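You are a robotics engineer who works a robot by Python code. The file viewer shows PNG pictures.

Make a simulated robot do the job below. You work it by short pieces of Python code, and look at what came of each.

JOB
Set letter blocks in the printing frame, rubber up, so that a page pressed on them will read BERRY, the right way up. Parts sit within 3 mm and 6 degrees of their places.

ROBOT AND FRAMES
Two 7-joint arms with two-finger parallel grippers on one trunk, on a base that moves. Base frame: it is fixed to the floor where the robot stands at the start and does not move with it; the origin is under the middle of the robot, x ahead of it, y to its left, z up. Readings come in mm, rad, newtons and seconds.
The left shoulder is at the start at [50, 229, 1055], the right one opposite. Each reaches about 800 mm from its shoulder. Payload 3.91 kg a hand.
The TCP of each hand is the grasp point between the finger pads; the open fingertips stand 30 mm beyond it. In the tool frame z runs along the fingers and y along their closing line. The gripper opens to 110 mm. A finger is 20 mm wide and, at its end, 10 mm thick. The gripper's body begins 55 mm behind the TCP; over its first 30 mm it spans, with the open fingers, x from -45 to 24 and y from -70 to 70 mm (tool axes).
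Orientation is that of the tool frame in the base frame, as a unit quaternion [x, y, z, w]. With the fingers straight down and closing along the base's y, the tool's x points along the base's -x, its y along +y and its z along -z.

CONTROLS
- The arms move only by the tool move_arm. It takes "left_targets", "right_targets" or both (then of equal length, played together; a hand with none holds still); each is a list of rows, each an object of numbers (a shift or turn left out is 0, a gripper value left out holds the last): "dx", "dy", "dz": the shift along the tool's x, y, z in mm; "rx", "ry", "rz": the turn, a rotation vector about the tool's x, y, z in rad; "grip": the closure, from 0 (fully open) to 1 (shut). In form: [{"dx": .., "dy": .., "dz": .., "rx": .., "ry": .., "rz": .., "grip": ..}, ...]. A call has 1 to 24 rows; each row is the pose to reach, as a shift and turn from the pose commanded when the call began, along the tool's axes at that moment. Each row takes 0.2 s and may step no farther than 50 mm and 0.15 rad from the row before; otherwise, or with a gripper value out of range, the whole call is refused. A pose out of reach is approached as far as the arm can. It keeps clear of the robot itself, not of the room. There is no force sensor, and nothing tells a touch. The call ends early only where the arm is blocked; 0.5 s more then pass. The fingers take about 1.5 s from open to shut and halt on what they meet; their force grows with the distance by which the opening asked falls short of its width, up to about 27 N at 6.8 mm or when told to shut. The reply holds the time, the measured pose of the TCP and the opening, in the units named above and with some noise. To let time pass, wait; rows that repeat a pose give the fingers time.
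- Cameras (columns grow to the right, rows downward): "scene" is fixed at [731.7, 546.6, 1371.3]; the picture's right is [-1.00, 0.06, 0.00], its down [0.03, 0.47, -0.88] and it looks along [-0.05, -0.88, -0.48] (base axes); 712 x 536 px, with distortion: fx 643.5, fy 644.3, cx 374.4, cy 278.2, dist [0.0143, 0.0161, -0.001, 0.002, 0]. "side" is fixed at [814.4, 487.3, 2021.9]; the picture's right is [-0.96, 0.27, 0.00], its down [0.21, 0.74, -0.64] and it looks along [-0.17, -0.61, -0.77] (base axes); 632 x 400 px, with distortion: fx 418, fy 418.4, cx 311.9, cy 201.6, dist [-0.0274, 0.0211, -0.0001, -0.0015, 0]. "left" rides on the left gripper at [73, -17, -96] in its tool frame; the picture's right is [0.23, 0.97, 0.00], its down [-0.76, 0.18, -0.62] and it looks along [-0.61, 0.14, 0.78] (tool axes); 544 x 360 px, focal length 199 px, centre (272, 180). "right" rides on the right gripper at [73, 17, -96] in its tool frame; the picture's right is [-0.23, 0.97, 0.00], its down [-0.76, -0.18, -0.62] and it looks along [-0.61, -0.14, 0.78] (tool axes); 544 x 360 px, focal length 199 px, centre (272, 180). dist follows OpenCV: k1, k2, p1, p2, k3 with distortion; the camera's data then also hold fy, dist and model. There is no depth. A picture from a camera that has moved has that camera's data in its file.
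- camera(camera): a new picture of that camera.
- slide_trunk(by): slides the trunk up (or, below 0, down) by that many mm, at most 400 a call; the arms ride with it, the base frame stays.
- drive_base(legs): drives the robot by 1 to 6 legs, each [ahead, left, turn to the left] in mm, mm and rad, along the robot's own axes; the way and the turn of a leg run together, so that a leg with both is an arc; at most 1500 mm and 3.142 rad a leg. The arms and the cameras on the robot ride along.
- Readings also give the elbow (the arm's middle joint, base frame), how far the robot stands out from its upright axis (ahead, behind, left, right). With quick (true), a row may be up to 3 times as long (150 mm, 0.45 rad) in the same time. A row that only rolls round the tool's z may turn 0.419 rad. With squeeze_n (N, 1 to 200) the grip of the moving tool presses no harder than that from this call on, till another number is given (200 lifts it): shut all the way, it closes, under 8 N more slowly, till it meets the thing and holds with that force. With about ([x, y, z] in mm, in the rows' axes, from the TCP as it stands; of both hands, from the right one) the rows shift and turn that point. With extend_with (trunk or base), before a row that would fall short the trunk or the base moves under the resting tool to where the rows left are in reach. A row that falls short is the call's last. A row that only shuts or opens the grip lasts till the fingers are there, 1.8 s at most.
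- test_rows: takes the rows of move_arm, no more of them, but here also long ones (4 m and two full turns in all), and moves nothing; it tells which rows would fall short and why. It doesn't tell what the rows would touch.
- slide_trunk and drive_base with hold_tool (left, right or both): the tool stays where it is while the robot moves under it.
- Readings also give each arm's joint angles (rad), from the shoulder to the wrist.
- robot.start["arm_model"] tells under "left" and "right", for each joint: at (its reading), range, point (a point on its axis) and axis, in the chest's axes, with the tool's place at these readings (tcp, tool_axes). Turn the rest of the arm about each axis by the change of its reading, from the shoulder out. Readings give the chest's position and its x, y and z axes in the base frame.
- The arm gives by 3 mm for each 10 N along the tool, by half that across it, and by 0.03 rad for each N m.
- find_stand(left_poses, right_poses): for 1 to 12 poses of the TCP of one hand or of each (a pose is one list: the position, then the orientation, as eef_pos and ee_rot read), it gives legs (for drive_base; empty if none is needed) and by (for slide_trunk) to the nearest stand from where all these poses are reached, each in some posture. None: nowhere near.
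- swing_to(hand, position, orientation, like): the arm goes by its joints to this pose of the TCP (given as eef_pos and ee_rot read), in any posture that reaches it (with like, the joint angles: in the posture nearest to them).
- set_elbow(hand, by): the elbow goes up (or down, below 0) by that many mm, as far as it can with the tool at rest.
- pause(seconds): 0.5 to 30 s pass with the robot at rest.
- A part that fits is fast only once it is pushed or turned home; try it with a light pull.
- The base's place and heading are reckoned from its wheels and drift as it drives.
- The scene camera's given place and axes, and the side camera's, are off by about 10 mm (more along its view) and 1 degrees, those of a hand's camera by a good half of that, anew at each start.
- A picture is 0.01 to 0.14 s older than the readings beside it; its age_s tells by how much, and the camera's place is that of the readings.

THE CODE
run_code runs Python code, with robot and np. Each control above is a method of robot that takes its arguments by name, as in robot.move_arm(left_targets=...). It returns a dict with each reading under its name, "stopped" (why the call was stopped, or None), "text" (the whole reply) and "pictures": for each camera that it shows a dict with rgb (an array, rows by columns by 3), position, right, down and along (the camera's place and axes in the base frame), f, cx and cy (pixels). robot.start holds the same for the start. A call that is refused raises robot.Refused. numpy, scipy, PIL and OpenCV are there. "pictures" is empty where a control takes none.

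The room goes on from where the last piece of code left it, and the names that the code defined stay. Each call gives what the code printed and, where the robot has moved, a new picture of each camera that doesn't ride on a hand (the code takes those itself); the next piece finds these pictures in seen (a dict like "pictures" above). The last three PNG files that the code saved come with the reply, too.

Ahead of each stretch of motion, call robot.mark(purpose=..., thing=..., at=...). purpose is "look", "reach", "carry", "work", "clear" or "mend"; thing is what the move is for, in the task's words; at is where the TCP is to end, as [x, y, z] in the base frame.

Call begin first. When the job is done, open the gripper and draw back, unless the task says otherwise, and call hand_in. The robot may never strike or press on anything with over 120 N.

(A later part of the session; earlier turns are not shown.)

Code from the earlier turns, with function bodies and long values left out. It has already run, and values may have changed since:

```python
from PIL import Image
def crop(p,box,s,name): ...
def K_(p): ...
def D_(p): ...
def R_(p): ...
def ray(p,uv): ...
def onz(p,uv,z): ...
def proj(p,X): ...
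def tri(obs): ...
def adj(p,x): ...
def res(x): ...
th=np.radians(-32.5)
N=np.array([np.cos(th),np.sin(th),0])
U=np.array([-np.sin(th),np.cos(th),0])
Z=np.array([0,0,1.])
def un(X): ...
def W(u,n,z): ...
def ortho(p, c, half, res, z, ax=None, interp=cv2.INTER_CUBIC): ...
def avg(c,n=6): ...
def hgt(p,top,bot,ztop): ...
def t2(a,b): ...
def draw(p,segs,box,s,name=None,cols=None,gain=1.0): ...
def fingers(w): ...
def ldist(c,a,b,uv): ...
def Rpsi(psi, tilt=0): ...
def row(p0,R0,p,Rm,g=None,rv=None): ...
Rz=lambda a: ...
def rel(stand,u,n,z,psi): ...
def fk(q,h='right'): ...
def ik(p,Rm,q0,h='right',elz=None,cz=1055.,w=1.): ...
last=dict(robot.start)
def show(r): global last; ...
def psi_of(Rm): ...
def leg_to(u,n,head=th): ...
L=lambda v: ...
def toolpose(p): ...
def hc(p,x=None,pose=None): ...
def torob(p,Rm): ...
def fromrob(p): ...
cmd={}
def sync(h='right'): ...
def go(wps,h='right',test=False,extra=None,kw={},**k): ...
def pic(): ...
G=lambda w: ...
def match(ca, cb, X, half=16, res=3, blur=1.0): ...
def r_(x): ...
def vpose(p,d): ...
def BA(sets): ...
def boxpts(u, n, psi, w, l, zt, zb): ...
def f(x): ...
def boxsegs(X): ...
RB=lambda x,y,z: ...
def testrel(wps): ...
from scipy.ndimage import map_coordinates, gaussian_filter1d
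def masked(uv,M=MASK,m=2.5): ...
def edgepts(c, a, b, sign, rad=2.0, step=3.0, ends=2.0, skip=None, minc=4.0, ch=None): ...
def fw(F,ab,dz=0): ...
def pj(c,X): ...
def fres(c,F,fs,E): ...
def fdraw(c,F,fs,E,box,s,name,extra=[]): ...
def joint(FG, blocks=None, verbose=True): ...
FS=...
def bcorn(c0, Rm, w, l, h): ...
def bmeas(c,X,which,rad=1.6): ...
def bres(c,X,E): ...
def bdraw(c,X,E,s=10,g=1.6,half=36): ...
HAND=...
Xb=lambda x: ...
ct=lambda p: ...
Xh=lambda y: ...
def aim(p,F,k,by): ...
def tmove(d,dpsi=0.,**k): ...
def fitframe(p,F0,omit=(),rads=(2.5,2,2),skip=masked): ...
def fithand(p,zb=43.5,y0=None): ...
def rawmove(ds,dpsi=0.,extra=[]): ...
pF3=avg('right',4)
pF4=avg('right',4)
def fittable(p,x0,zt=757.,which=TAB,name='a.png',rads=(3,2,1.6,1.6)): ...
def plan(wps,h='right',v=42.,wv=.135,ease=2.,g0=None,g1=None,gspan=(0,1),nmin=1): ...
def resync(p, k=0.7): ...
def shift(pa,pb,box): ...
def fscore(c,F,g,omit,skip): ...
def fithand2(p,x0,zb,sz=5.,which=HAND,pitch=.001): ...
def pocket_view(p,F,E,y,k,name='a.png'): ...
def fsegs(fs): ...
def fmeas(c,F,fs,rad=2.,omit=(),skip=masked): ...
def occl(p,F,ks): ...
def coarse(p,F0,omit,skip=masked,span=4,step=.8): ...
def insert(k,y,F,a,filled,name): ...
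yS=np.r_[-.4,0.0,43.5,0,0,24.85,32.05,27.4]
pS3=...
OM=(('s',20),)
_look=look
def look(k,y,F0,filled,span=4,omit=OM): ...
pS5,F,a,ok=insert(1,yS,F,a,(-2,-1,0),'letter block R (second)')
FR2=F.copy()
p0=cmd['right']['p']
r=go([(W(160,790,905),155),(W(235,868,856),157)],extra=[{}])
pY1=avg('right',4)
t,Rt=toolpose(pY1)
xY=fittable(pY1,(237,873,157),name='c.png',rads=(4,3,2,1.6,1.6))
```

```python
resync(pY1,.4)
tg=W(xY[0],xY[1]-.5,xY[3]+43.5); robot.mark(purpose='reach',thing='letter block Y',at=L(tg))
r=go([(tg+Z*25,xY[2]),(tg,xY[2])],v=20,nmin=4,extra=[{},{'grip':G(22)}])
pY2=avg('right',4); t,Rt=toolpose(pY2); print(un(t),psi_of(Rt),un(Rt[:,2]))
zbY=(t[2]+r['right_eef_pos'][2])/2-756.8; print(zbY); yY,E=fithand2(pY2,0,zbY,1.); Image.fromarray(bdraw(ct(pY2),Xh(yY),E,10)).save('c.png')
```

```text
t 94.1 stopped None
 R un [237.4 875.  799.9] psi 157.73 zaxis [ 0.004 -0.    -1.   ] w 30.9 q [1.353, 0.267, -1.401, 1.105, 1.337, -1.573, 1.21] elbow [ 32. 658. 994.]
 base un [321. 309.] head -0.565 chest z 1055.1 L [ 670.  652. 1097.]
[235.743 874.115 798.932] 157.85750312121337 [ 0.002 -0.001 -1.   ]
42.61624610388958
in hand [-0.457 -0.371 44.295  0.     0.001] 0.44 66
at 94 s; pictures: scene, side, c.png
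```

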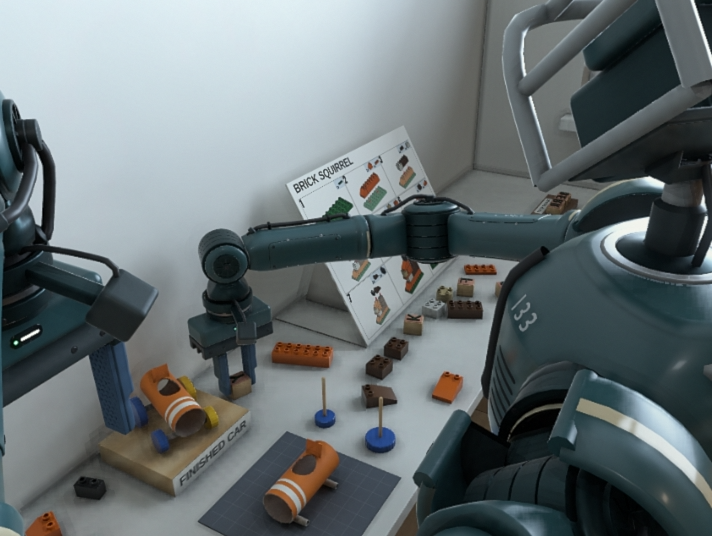

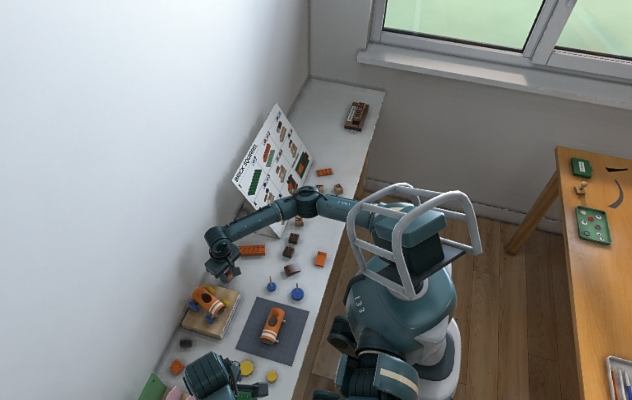

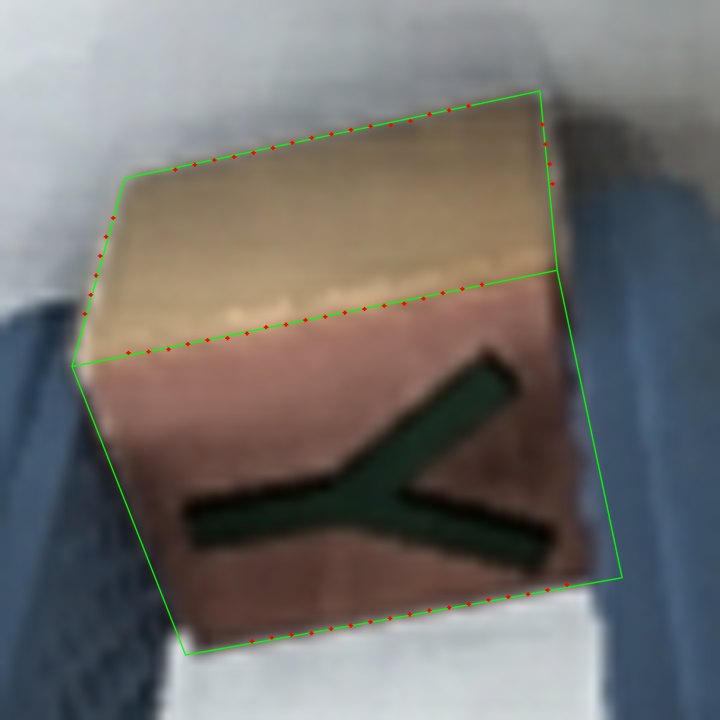

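```python
yY=np.r_[-.25,0.0,43.8,0,0,24.85,32.05,27.4]
resync(pY2,.3)
robot.mark(purpose='carry',thing='letter block Y',at=L(fw(FR2,(60,0),33.8)))
p0=cmd['right']['p']; hd=np.degrees(last['robot x, y, heading'][2]-th)
r=go([(p0+Z*42-N*4,157),(W(165,790,890),146),(RB(385,-380,885),108),(RB(377,-525,868),89.1+hd)],wv=.14,v=44)
if r and not r['stopped']:
    r=robot.drive_base(legs=[[-58.,-440.,0.]]); show(r); sync()
    p=avg('right',4); F0,s_=coarse(p,FR2,(-2,-1,0,1)+OM,span=20,step=1.6); print(F0,s_)
    p,F,E,a=look(2,yY,F0,(-2,-1,0,1),span=2.4); pocket_view(p,F,E,yY,2); pY3=p; print('letter',shift(pY2,p,(242,158,282,176)))
    y,_=fithand2(p,-.25,43.8,1.,which=[HAND[0],HAND[1],HAND[3],HAND[4]])
    y,_=fithand2(pS3,-.4,43.5,1.,which=[HAND[0],HAND[1],HAND[3],HAND[4]])
```

```text
t 97.5 stopped None
 R un [-203.1  687.7  870.4] psi 89.47 zaxis [ 0.003 -0.005 -1.   ] w 30.9 q [1.237, 1.538, -1.213, 1.651, 1.564, -1.6, 1.693] elbow [-218.  390. 1052.]
 base un [321. 309.] head -0.565 chest z 1054.8 L [ 669.  652. 1097.]
t 101.8 stopped None
 R un [-622.4  629.5  869.7] psi 89.47 zaxis [ 0.002 -0.004 -1.   ] w 30.9 q [1.237, 1.538, -1.213, 1.653, 1.562, -1.6, 1.695] elbow [-637.  327. 1052.]
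 base un [-93. 250.] head -0.566 chest z 1056.4 L [ 249.  594. 1097.]
[-689.357  617.951   -1.286  777.442] 0.5395498480392922
tool [-622.963  628.997  869.28 ] 89.41 [-0.001 -0.004 -1.   ]
frame [-689.186  617.479   -1.293  776.506] rms 0.11 64
aim (array([-5.961, -9.688, 49.027]), np.float64(-0.7042523406252741)) score 0.38
letter (0.125, -0.375, 0.95)
in hand [ 0.342 -0.005 43.095  0.    -0.002] 0.44 51
in hand [ 0.372  0.027 42.536  0.    -0.   ] 0.57 49
at 102 s; pictures: scene, side, a.png
```

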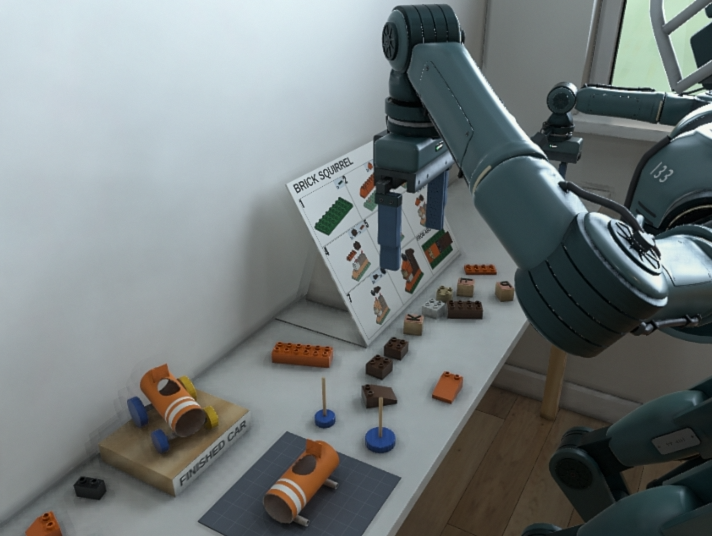

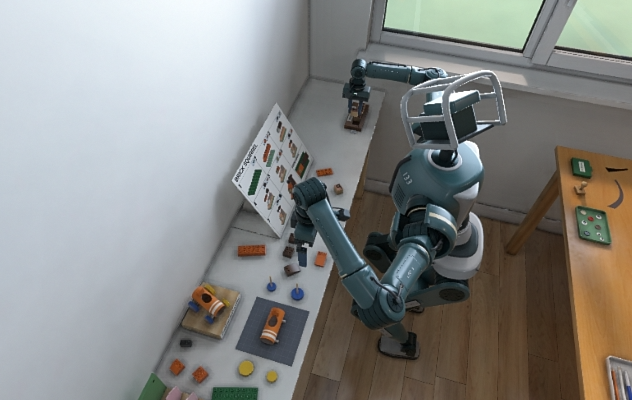

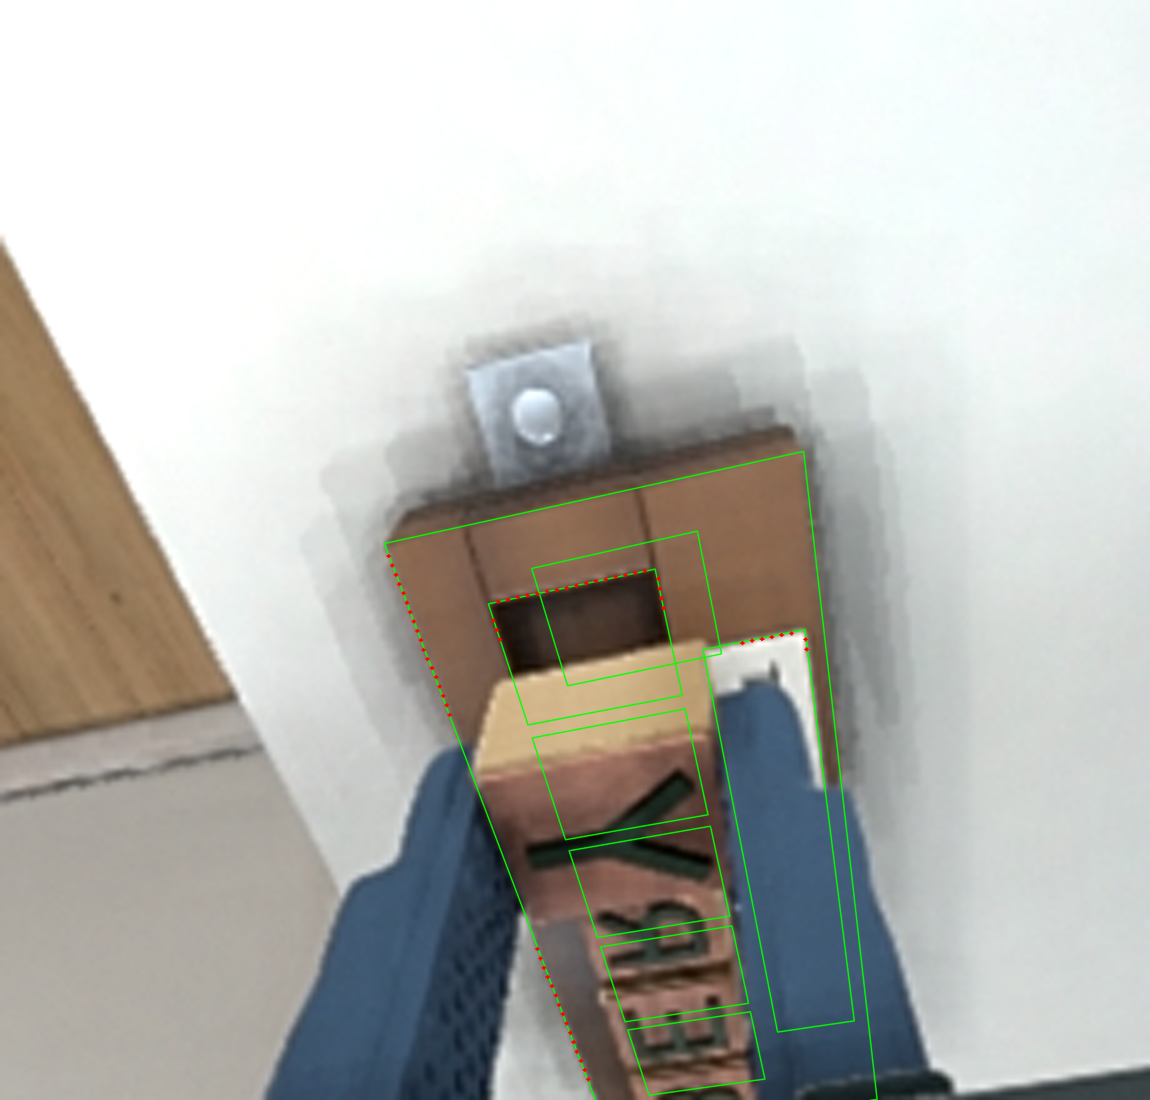

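```python
(dx,dy,dz),dp=a; robot.mark(purpose='carry',thing='letter block Y',at=L(fw(F,(60,0),33.8)))
dx+=.4
rawmove([(.5*dx,.5*dy,8),(.9*dx,.9*dy,20),(dx,dy,34),(dx,dy,dz-6)],dp,extra=[{}])
pY4=avg('right',4)
# extra edges at the frame's left end, measured in the pictures of the last placing
XS=[[(87,16.9),(75,16.9),1],[(75,16.1),(87,16.1),1],[(87,-16.1),(75,-16.1),1],[(75,-16.9),(87,-16.9),1],[(88.6,44),(88.6,-30),1],[(87,46.6),(50,46.6),1]]
refs=[(pS3,[-692.602,620.513,-1.257,777.235]),(pS5,FR2)]
for pr,Fr in refs:
    Fr,_=fitframe(pr,coarse(pr,Fr,(-2,-1,0,1)+OM,span=2.4)[0],omit=(-2,-1,0,1)+OM,skip=(lambda uv:uv[1]>130)); c=hc(pr)
    for a_,b_,sg in XS:
        pts=edgepts(c,fw(Fr,a_),fw(Fr,b_),sg,rad=1.5,step=1.5,minc=1.,skip=masked)
        ab=np.array([(Rz(-np.radians(Fr[2]))@(onz(c,q,Fr[3])-fw(Fr,(0,0))))@np.array([U,N]).T for q in pts]).reshape(-1,2)
        print(a_,b_,len(pts),np.round(np.median(ab,0),2),np.round(ab.std(0),2))
p,F,E,a=look(2,yY,F,(-2,-1,0,1)); pocket_view(p,F,E,yY,2); draw(hc(p),[],(190,70,340,200),7,'b.png',gain=2.2)
```

```text
t 103.0 stopped None
 R un [-627.1  619.4  825.7] psi 88.96 zaxis [-0.001 -0.007 -1.   ] w 30.9 q [1.152, 1.566, -1.272, 1.665, 1.559, -1.454, 1.688] elbow [-637.  320. 1053.]
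 base un [-94. 250.] head -0.566 chest z 1056.4 L [ 249.  594. 1097.]
frame [-692.6    620.472   -1.326  777.45 ] rms 0.16 152
(87, 16.9) (75, 16.9) 10 [81.14 17.19] [2.94 0.04]
(75, 16.1) (87, 16.1) 10 [81.14 15.82] [2.95 0.05]
(87, -16.1) (75, -16.1) 9 [ 81.55 -15.67] [2.7  0.01]
(75, -16.9) (87, -16.9) 9 [ 80.73 -17.14] [2.72 0.01]
(88.6, 44) (88.6, -30) 19 [88.22 -2.31] [ 0.17 11.21]
numpy/_core/fromnumeric.py:3860: RuntimeWarning: Mean of empty slice.
  return _methods._mean(a, axis=axis, dtype=dtype,
numpy/_core/_methods.py:136: RuntimeWarning: invalid value encountered in divide
  ret = um.true_divide(
numpy/_core/_methods.py:222: RuntimeWarning: Degrees of freedom <= 0 for slice
  ret = _var(a, axis=axis, dtype=dtype, out=out, ddof=ddof,
numpy/_core/_methods.py:180: RuntimeWarning: invalid value encountered in divide
  arrmean = um.true_divide(arrmean, div, out=arrmean,
numpy/_core/_methods.py:211: RuntimeWarning: invalid value encountered in divide
  ret = um.true_divide(
(87, 46.6) (50, 46.6) 0 [nan nan] [nan nan]
frame [-691.762  621.807   -1.423  777.565] rms 0.15 122
(87, 16.9) (75, 16.9) 13 [81.51 16.98] [2.89 0.03]
(75, 16.1) (87, 16.1) 13 [80.88 15.86] [2.91 0.03]
(87, -16.1) (75, -16.1) 13 [ 81.33 -15.93] [2.98 0.06]
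(75, -16.9) (87, -16.9) 13 [ 81.02 -17.11] [2.99 0.04]
(88.6, 44) (88.6, -30) 66 [88.18  9.58] [ 0.14 20.5 ]
(87, 46.6) (50, 46.6) 34 [73.7  47.22] [10.67  0.13]
tool [-628.715  617.991  825.199] 88.85 [ 0.    -0.006 -1.   ]
frame [-689.418  616.809   -1.541  776.536] rms 0.19 46
aim (array([-0.473,  0.754,  4.859]), np.float64(-0.39227018202116426)) score 0.39
at 103 s; pictures: scene, side, a.png, b.png
```

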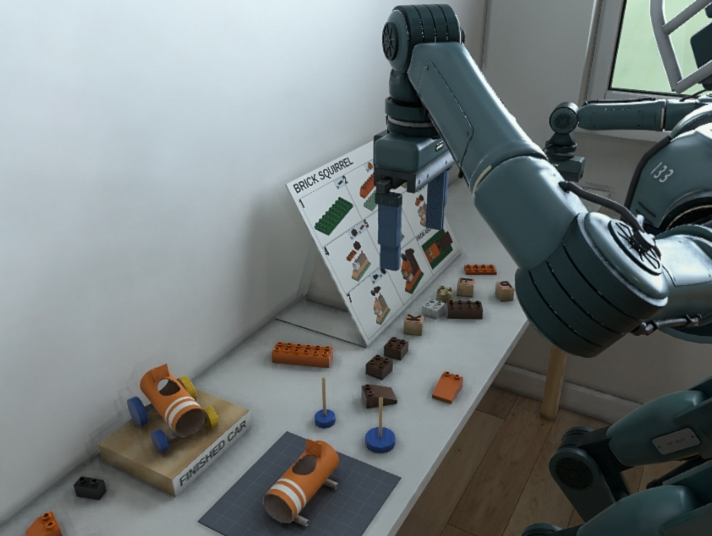

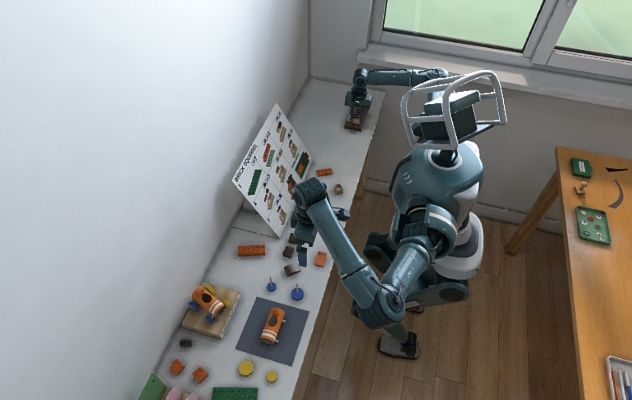

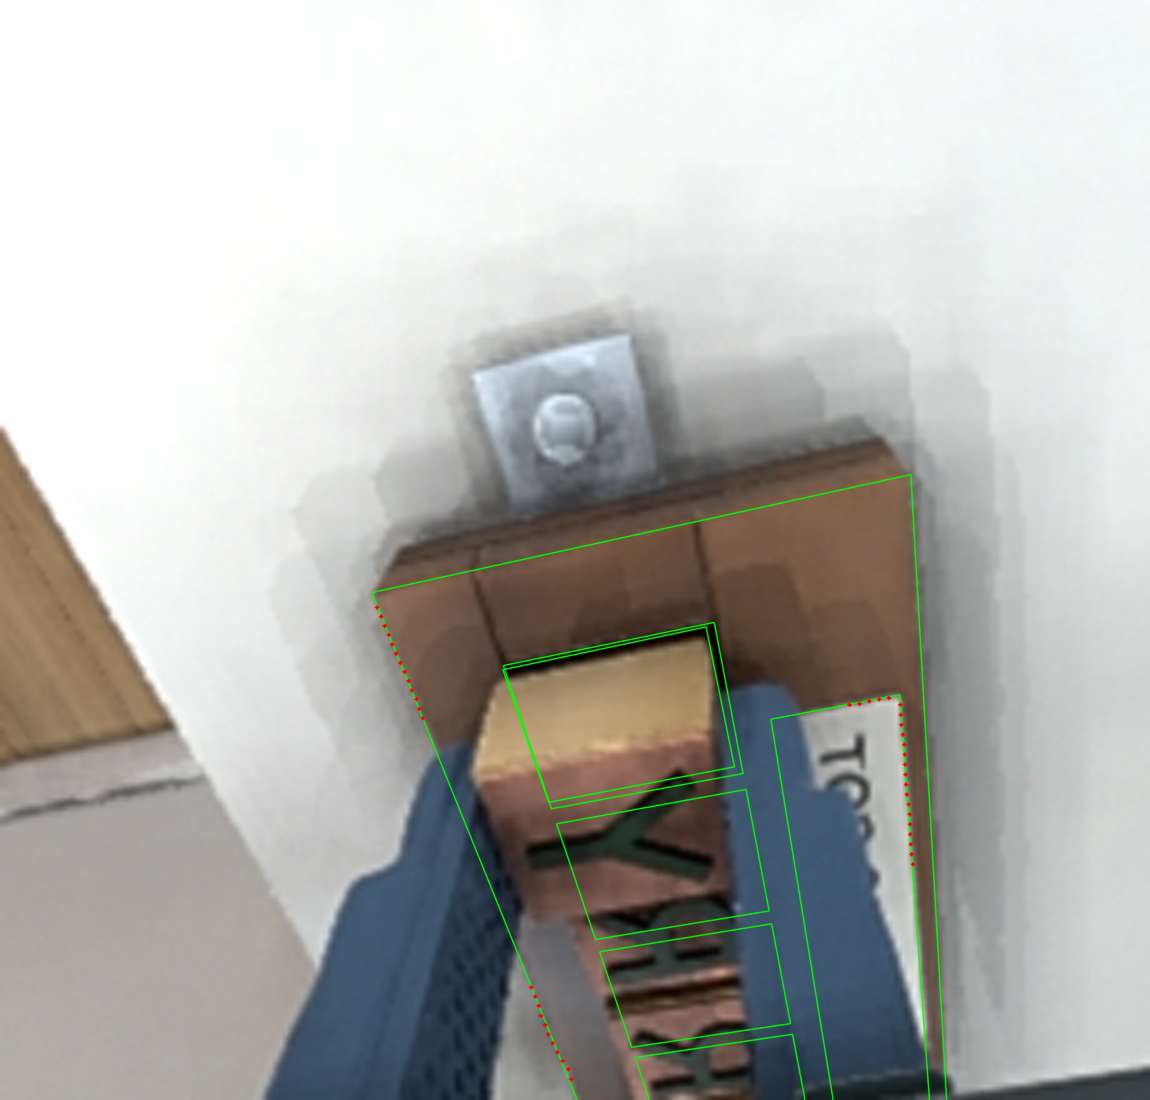

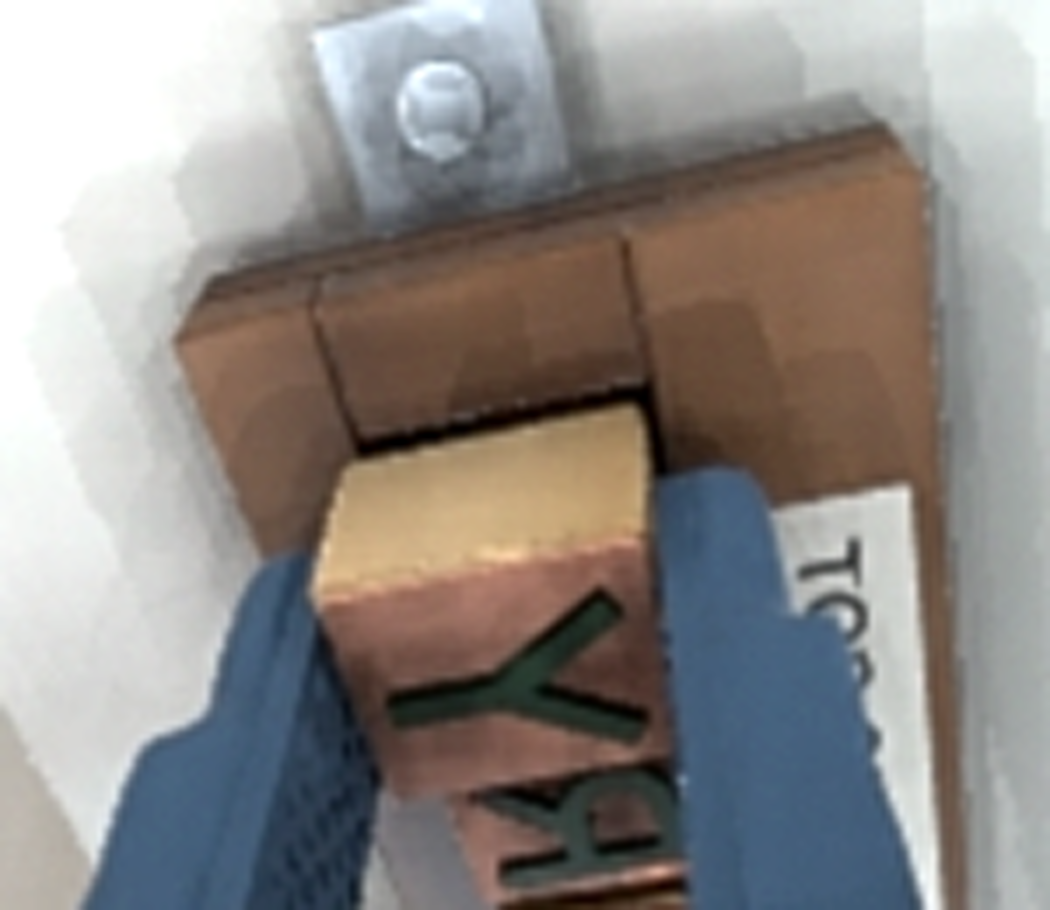

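```python
_fsegs=fsegs
def fsegs(fs): return _fsegs(fs)+[((87,17.1),(75,17.1),1,6),((75,15.85),(87,15.85),1,6),((87,-15.85),(75,-15.85),1,6),((75,-17.1),(87,-17.1),1,6)]
sk=occl(p,F,(-2,-1,0,1))
M2=np.array([(236,137),(284,127),(287,137),(301,136),(314,156),(332,212),(424,203),(544,260),(544,360),(0,360),(90,250),(175,228),(207,174),(224,148),(233,146)],np.float32)
skip2=lambda uv: sk(uv) if uv[1]>150 else masked(uv,M2,1.)
F,E=fitframe(p,F,omit=(-2,-1,0,1)+OM,skip=skip2,rads=(1.6,1.6,1.6)); a=aim(p,F,2,yY); print(a); pocket_view(p,F,E,yY,2)
for i,pts in E: print(i,len(pts),np.round(np.mean(fres(hc(p),F,FS,[(i,pts)])),2),end=' | ')
```

```text
frame [-689.4    616.816   -1.556  776.586] rms 0.17 95
(array([-0.455,  0.776,  4.808]), np.float64(-0.40660857951034757))
19 20 -0.01 | 22 25 -0.02 | 23 17 -0.03 | 26 7 0.03 | 28 7 0.23 | 29 7 0.05 | 30 6 0.02 | 31 6 0.13 |
at 103 s; pictures: a.png
```

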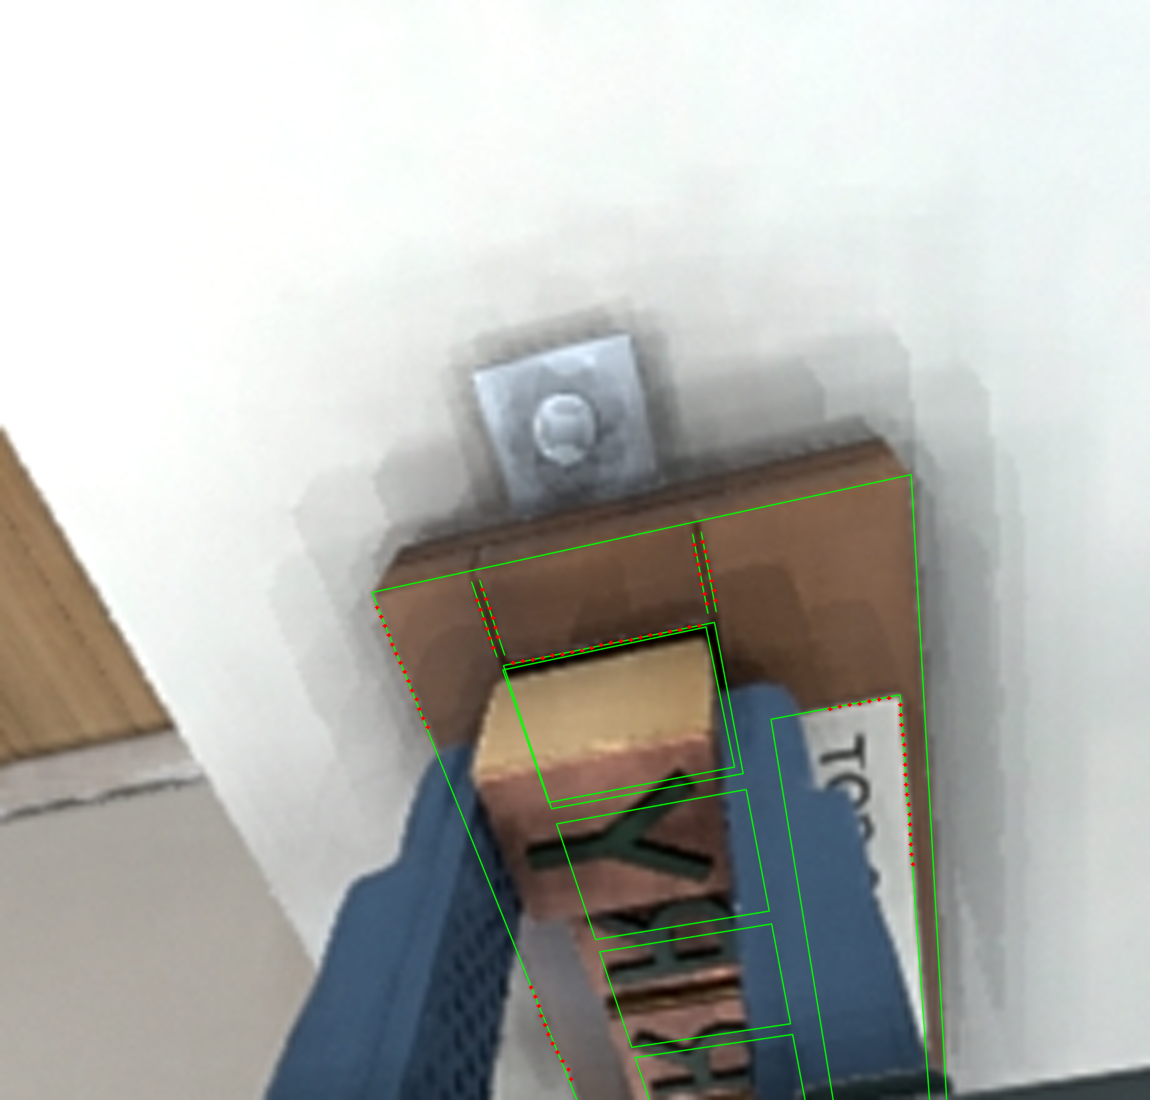

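```python
pY5,F,a,ok=insert(2,yY,F,a,(-2,-1,0,1),'letter block Y')
```

```text
t 104.2 stopped None
 R un [-628.1  619.6  818.3] psi 88.45 zaxis [-0.001 -0.003 -1.   ] w 30.9 q [1.138, 1.559, -1.281, 1.655, 1.553, -1.431, 1.696] elbow [-640.  324. 1050.]
 base un [-94. 250.] head -0.566 chest z 1056.5 L [ 249.  594. 1097.]
tool [-629.514  619.988  817.563] 88.36 [-0.001 -0.004 -1.   ]
frame [-689.742  617.28    -1.703  777.062] rms 0.21 60
aim (array([ 0.019, -0.744, -3.295]), np.float64(-0.0633065038890237)) score 0.37
t 104.9 stopped None
 R un [-628.5  619.5  818. ] psi 88.55 zaxis [ 0.002  0.001 -1.   ] w 30.9 q [1.133, 1.557, -1.281, 1.649, 1.557, -1.424, 1.688] elbow [-635.  323. 1052.]
 base un [-94. 250.] head -0.566 chest z 1056.9 L [ 250.  594. 1096.]
tool [-628.422  619.393  817.458] 88.46 [ 0.002 -0.    -1.   ]
frame [-688.35   616.945   -1.567  777.24 ] rms 0.12 60
aim (array([ 0.197, -0.8  , -3.582]), np.float64(-0.027491753881193404)) score 0.36
NOT DOWN
at 105 s; pictures: scene, side, b.png
```

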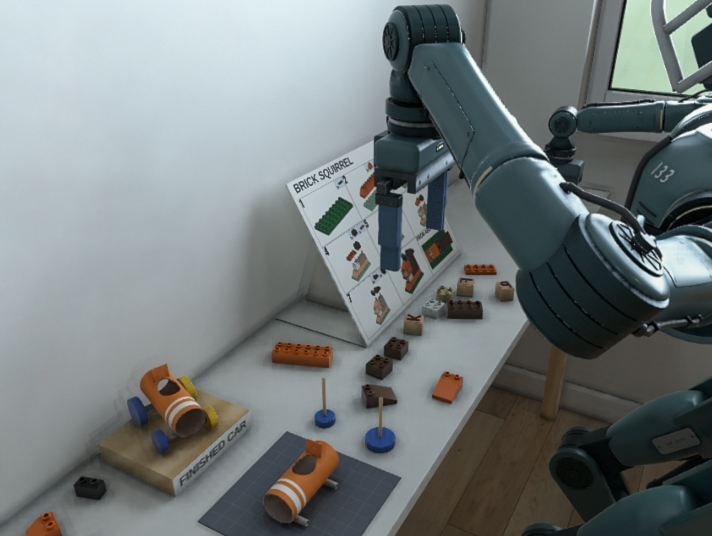

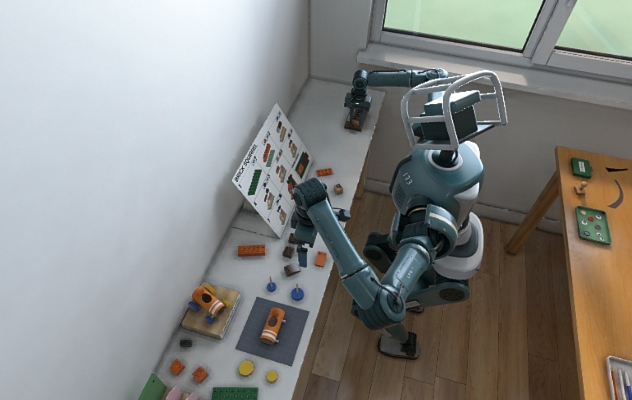

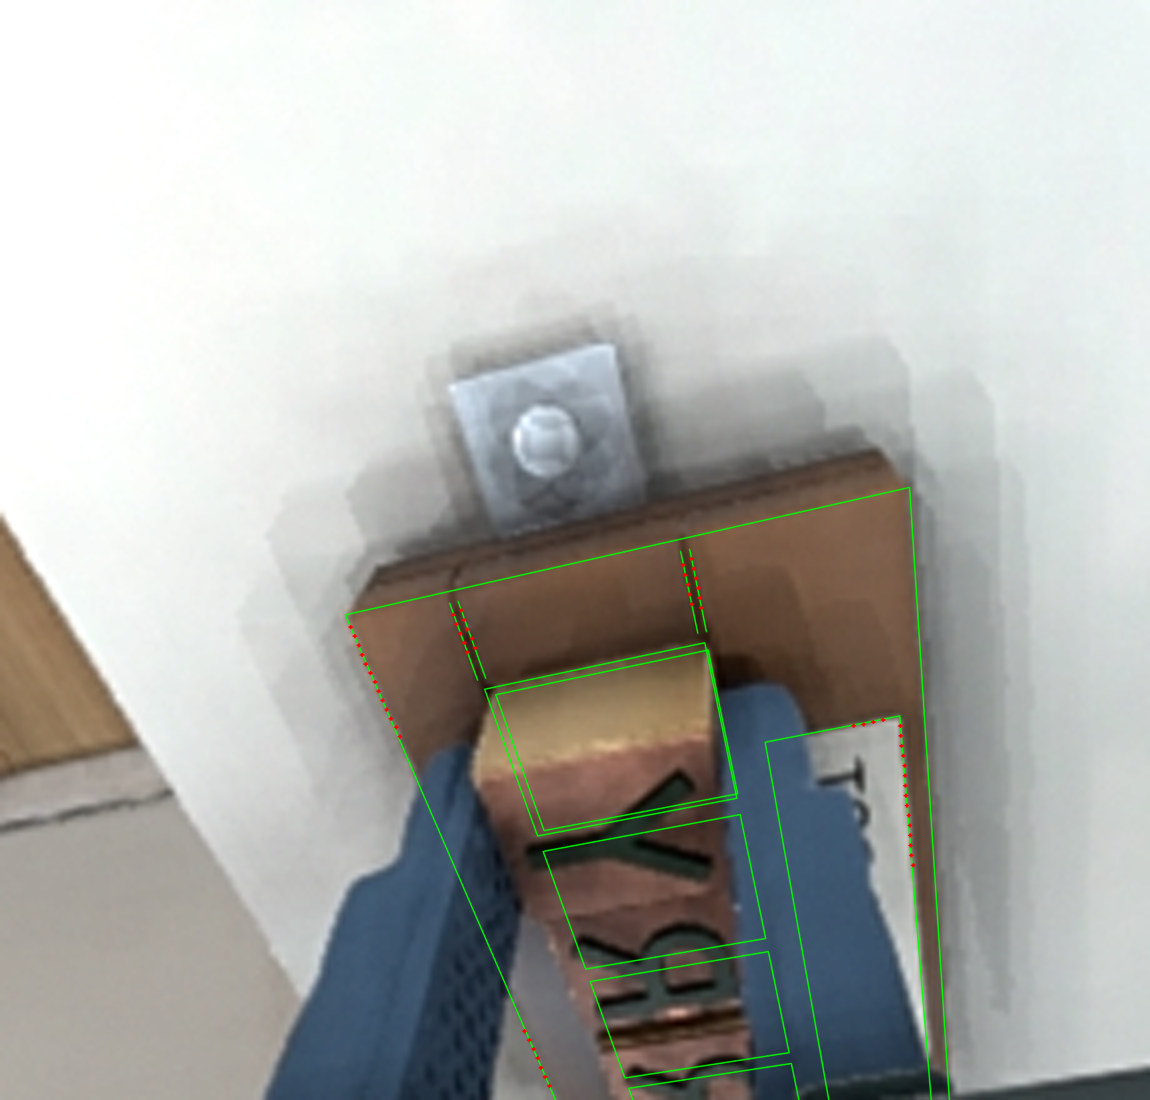

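```python
print('letter',shift(pY4,pY5,(242,158,282,176)),shift(pY3,pY5,(242,158,282,176)))
print(un(cmd['right']['p']))
Image.fromarray(np.hstack([draw(hc(u),[],(228,115,298,200),7,None,gain=2.2) for u in(pY4,pY5,pF3)])).save('b.png')
```

```text
letter (0.0, 0.0, 1.0) (0.0, 0.0, 0.99)
[-628.28  620.2   809.56]
at 105 s; pictures: b.png
```

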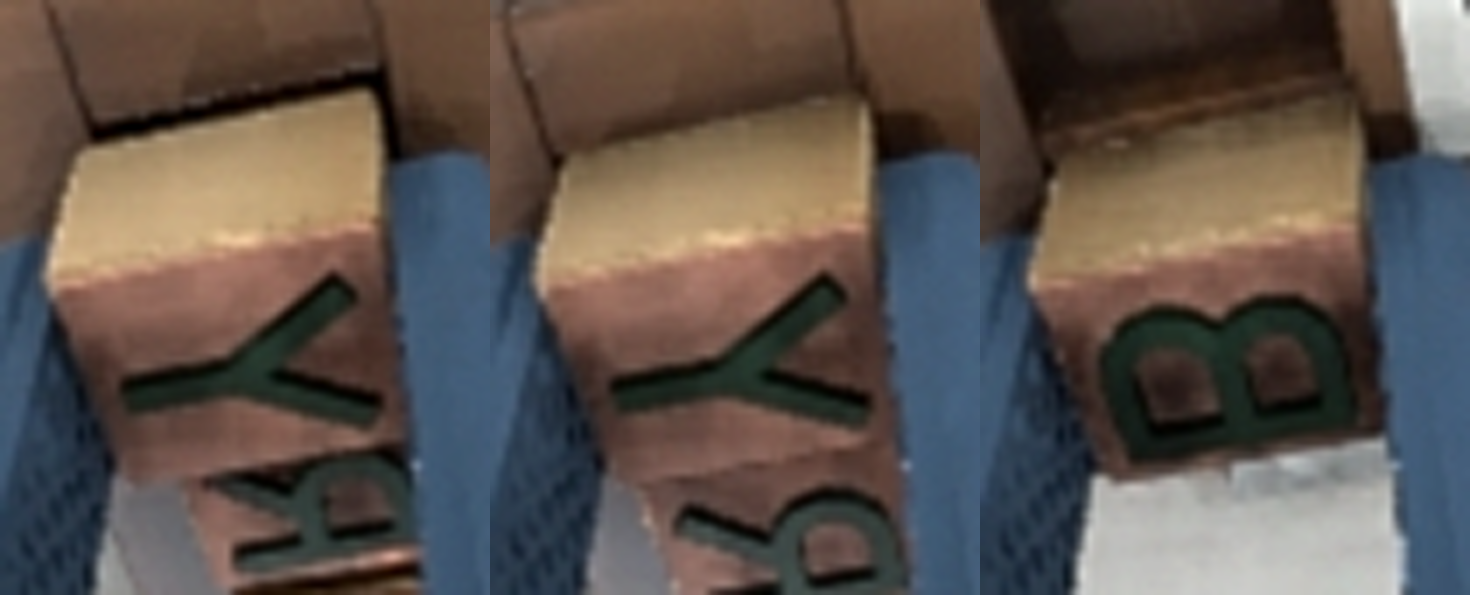

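```python
robot.mark(purpose='mend',thing='letter block Y',at=L(fw(F,(60,0),33.8)))
rawmove([(0,-.3,-5),(0.1,-.7,-9.2)],extra=[{}])
p,F,E,a=look(2,yY,F,(-2,-1,0,1)); pocket_view(p,F,E,yY,2)
```

```text
t 105.7 stopped None
 R un [-626.7  618.8  819.8] psi 88.55 zaxis [ 0.    -0.004 -1.   ] w 30.9 q [1.136, 1.559, -1.274, 1.656, 1.555, -1.438, 1.695] elbow [-638.  325. 1051.]
 base un [-94. 250.] head -0.566 chest z 1055.6 L [ 251.  595. 1097.]
tool [-628.32   620.111  819.506] 88.49 [-0.001 -0.003 -1.   ]
frame [-688.646  617.776   -1.459  776.942] rms 0.11 61
aim (array([-0.084, -0.672, -1.234]), np.float64(0.0521068664054809)) score 0.38
at 106 s; pictures: scene, side, a.png
```

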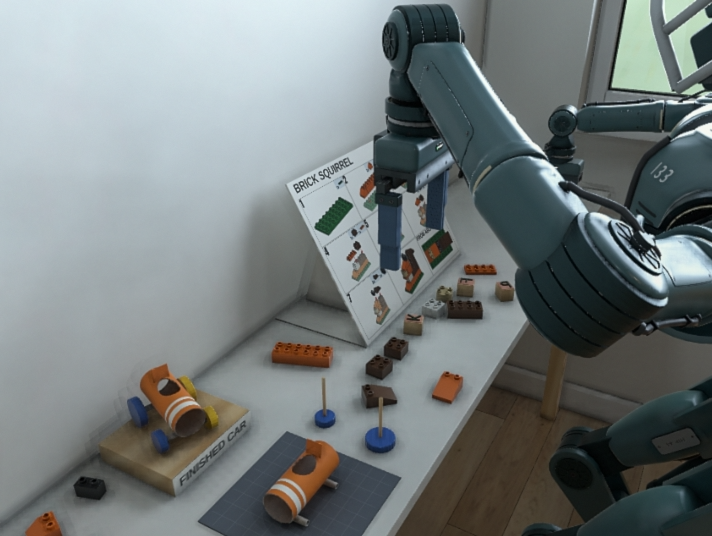

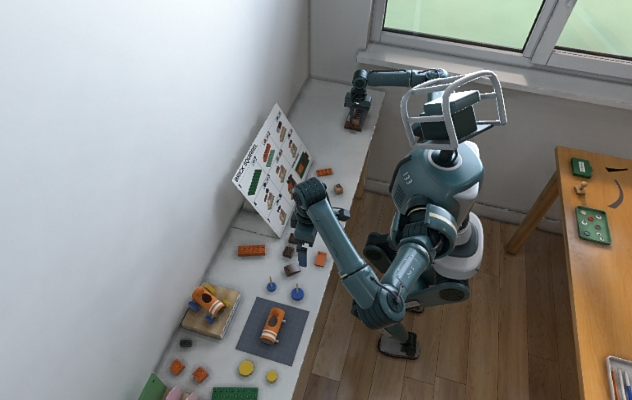

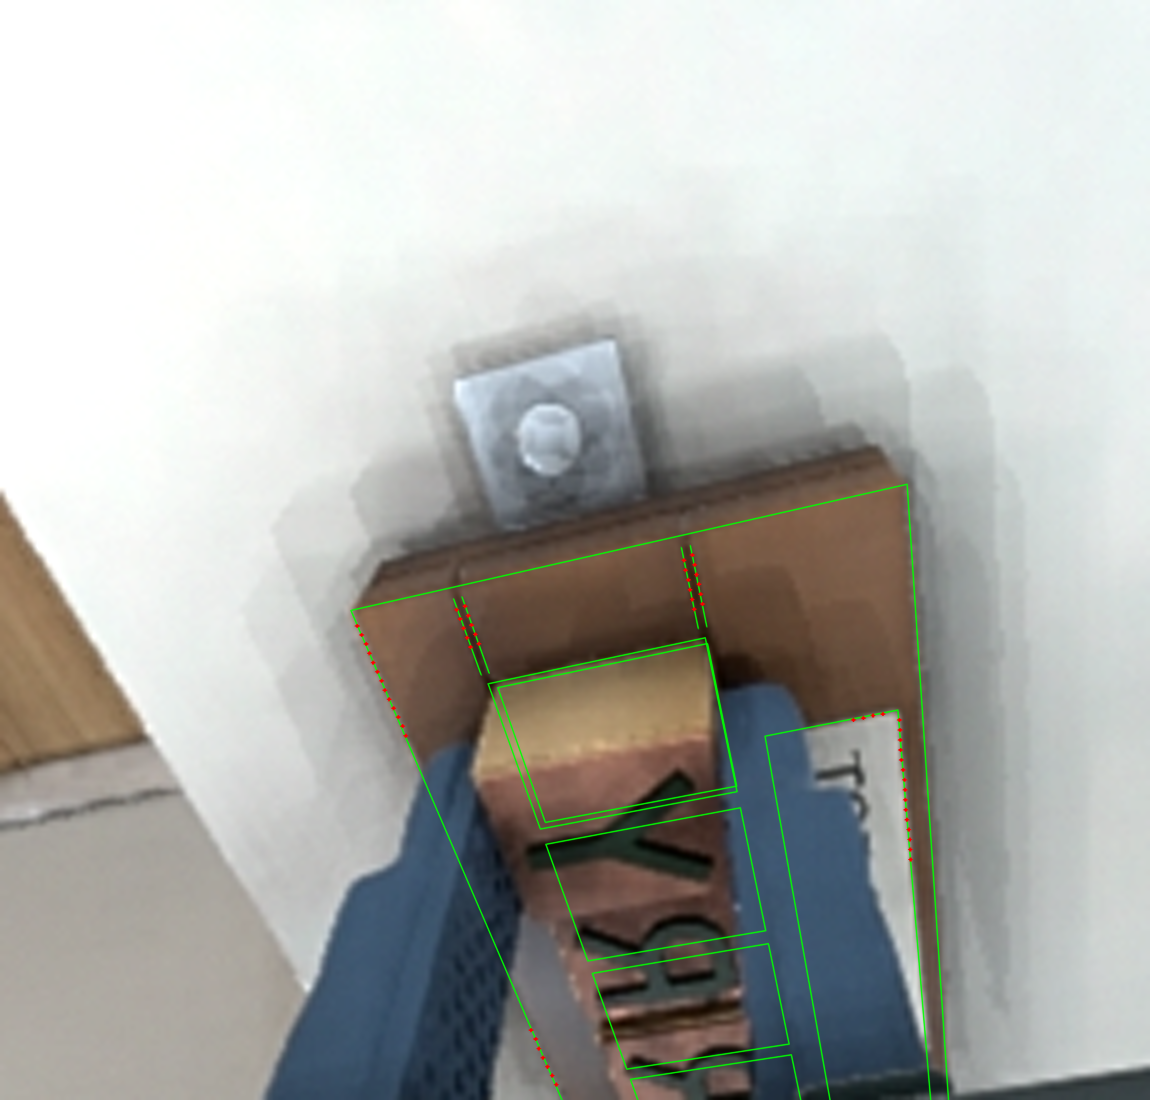

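```python
rawmove([(0,-.8,0.3),(0,-.8,2),(0,-.8,5.5)],extra=[{}])
p,F,E,a=look(2,yY,F,(-2,-1,0,1)); pocket_view(p,F,E,yY,2)
```

```text
t 106.5 stopped None
 R un [-629.3  618.5  818.8] psi 88.55 zaxis [-0.003 -0.004 -1.   ] w 30.9 q [1.129, 1.562, -1.278, 1.656, 1.553, -1.426, 1.693] elbow [-636.  324. 1056.]
 base un [-94. 250.] head -0.566 chest z 1055.8 L [ 251.  594. 1097.]
tool [-628.591  618.81   816.404] 88.33 [-0.002 -0.002 -1.   ]
frame [-688.646  617.138   -1.64   776.267] rms 0.14 64
aim (array([ 0.266,  0.123, -3.663]), np.float64(0.03248969859772899)) score 0.38
at 107 s; pictures: scene, side, a.png
```

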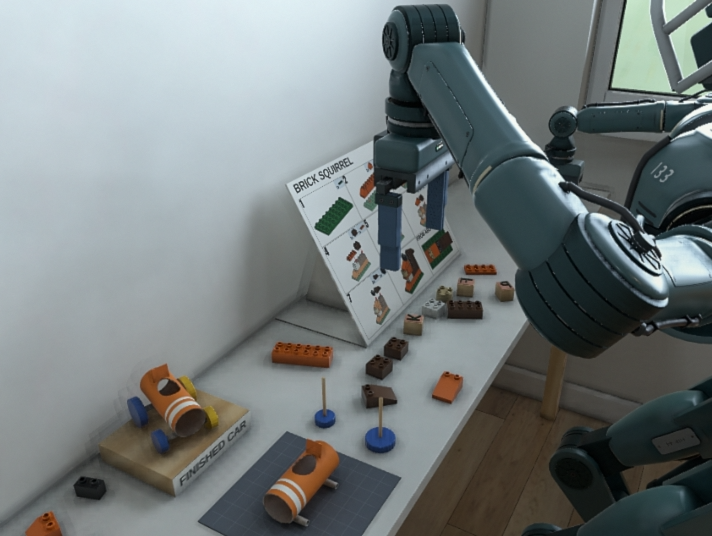

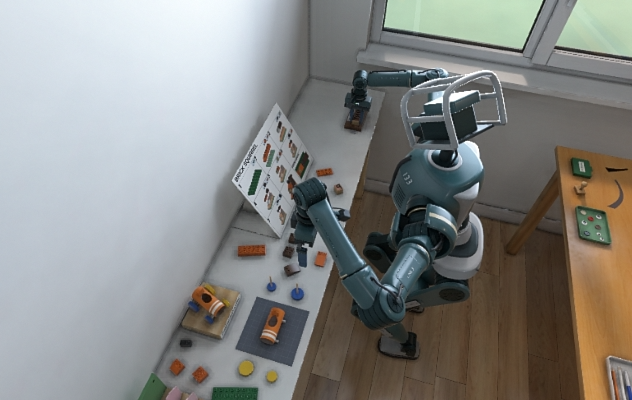

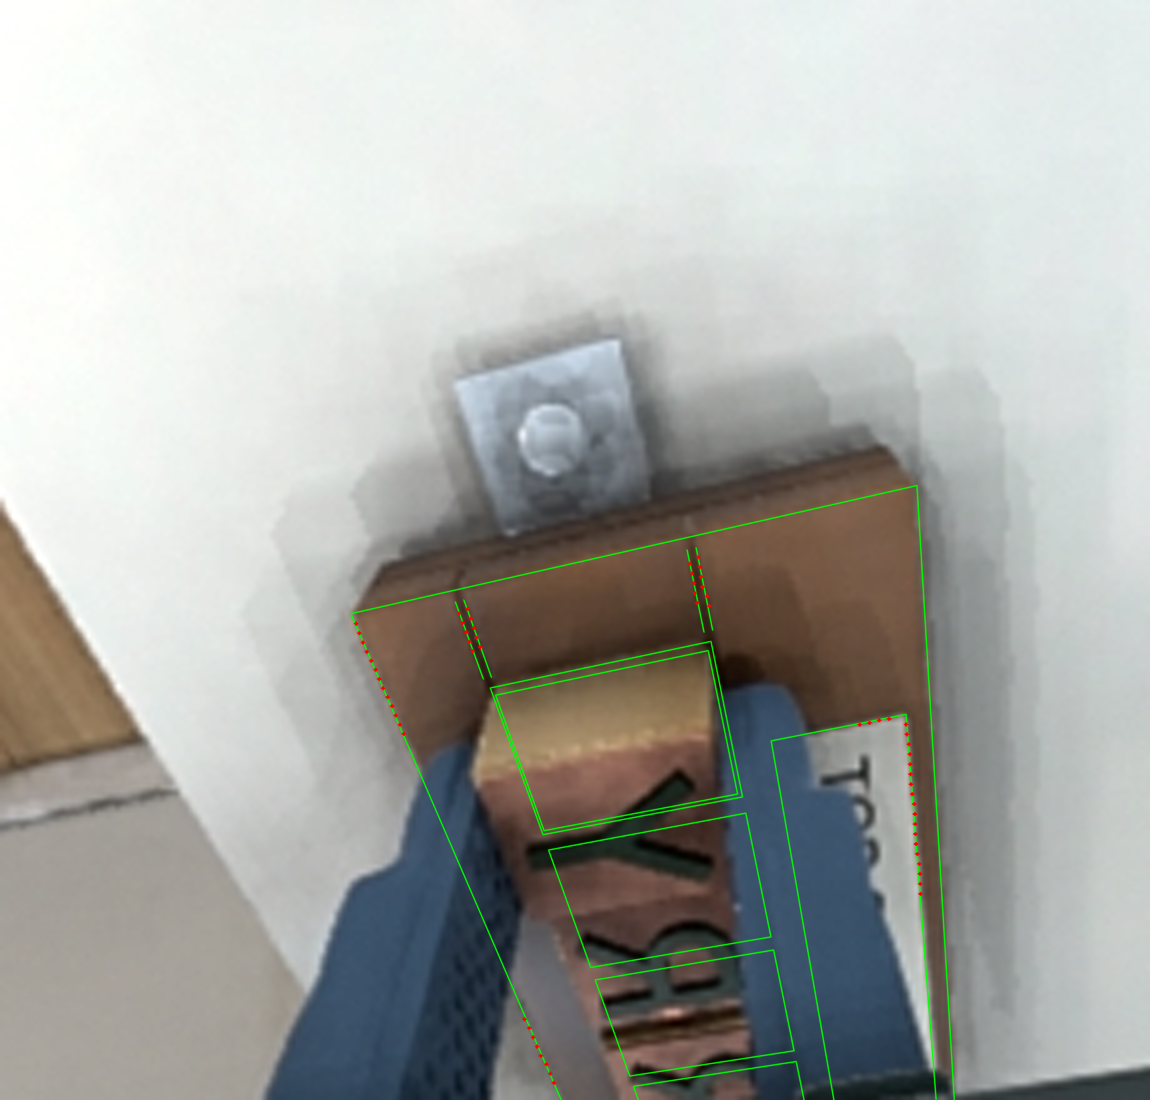

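```python
pY6=p
def prof(q):
    im=q['rgb'].astype(float); out=[]
    for dy in np.arange(-4,7.1,.5):
        xs=np.linspace(243,277,18); ys=131.9-(xs-260)*.21+dy
        out.append([map_coordinates(im[...,ch],[ys-.5,xs-.5],order=1).mean() for ch in range(3)])
    return np.array(out)
print('dy  ',np.arange(-4,7.1,.5))
for nm,q in(('hover',pY4),('stuck1',pY5),('stuck2',pY6),('B -3.7',pF3),('B down',pF4)):
    o=prof(q); print(nm,'G  ',np.round(o[:,1]).astype(int)); print(nm,'G/R',np.round(o[:,1]/o[:,0],2))
Image.fromarray(np.vstack([draw(hc(u),[],(228,116,296,150),14,None,gain=2.4) for u in(pY4,pY6)])).save('b.png')
crop(avg('scene',6),(395,270,520,345),9,'a.png')
```

```text
dy   [-4.  -3.5 -3.  -2.5 -2.  -1.5 -1.  -0.5  0.   0.5  1.   1.5  2.   2.5  3.   3.5  4.   4.5  5.   5.5  6.   6.5  7. ]
hover G   [25 23 18 11  5  3  6 17 32 47 57 61 61 61 62 62 64 65 66 67 68 69 69]
hover G/R [0.75 0.76 0.73 0.65 0.48 0.37 0.55 0.73 0.81 0.85 0.86 0.86 0.85 0.84 0.84 0.84 0.84 0.84 0.84 0.84 0.84 0.84 0.84]
stuck1 G   [28 27 25 24 23 22 21 21 23 28 34 38 41 43 45 46 47 48 50 51 53 54 56]
stuck1 G/R [0.73 0.72 0.71 0.71 0.71 0.7  0.7  0.71 0.73 0.77 0.8  0.82 0.82 0.83 0.83 0.83 0.83 0.83 0.83 0.83 0.83 0.84 0.84]
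stuck2 G   [27 26 24 23 22 21 20 21 23 28 32 34 37 39 41 42 44 45 46 48 49 51 52]
stuck2 G/R [0.73 0.72 0.72 0.71 0.71 0.7  0.7  0.71 0.74 0.78 0.8  0.81 0.81 0.82 0.82 0.83 0.83 0.83 0.83 0.83 0.83 0.83 0.84]
B -3.7 G   [15 17 20 23 25 24 22 21 21 25 29 31 32 33 35 36 38 39 41 44 46 49 50]
B -3.7 G/R [0.63 0.64 0.67 0.7  0.71 0.7  0.69 0.69 0.7  0.74 0.78 0.8  0.8  0.81 0.81 0.81 0.82 0.82 0.82 0.83 0.83 0.83 0.83]
B down G   [11 12 13 14 14 14 14 15 17 21 26 28 26 24 22 22 24 27 30 32 33 35 36]
B down G/R [0.63 0.64 0.65 0.66 0.65 0.64 0.63 0.63 0.65 0.68 0.71 0.72 0.72 0.7  0.7  0.71 0.74 0.77 0.79 0.8  0.8  0.81 0.81]
at 107 s; pictures: b.png, a.png
```

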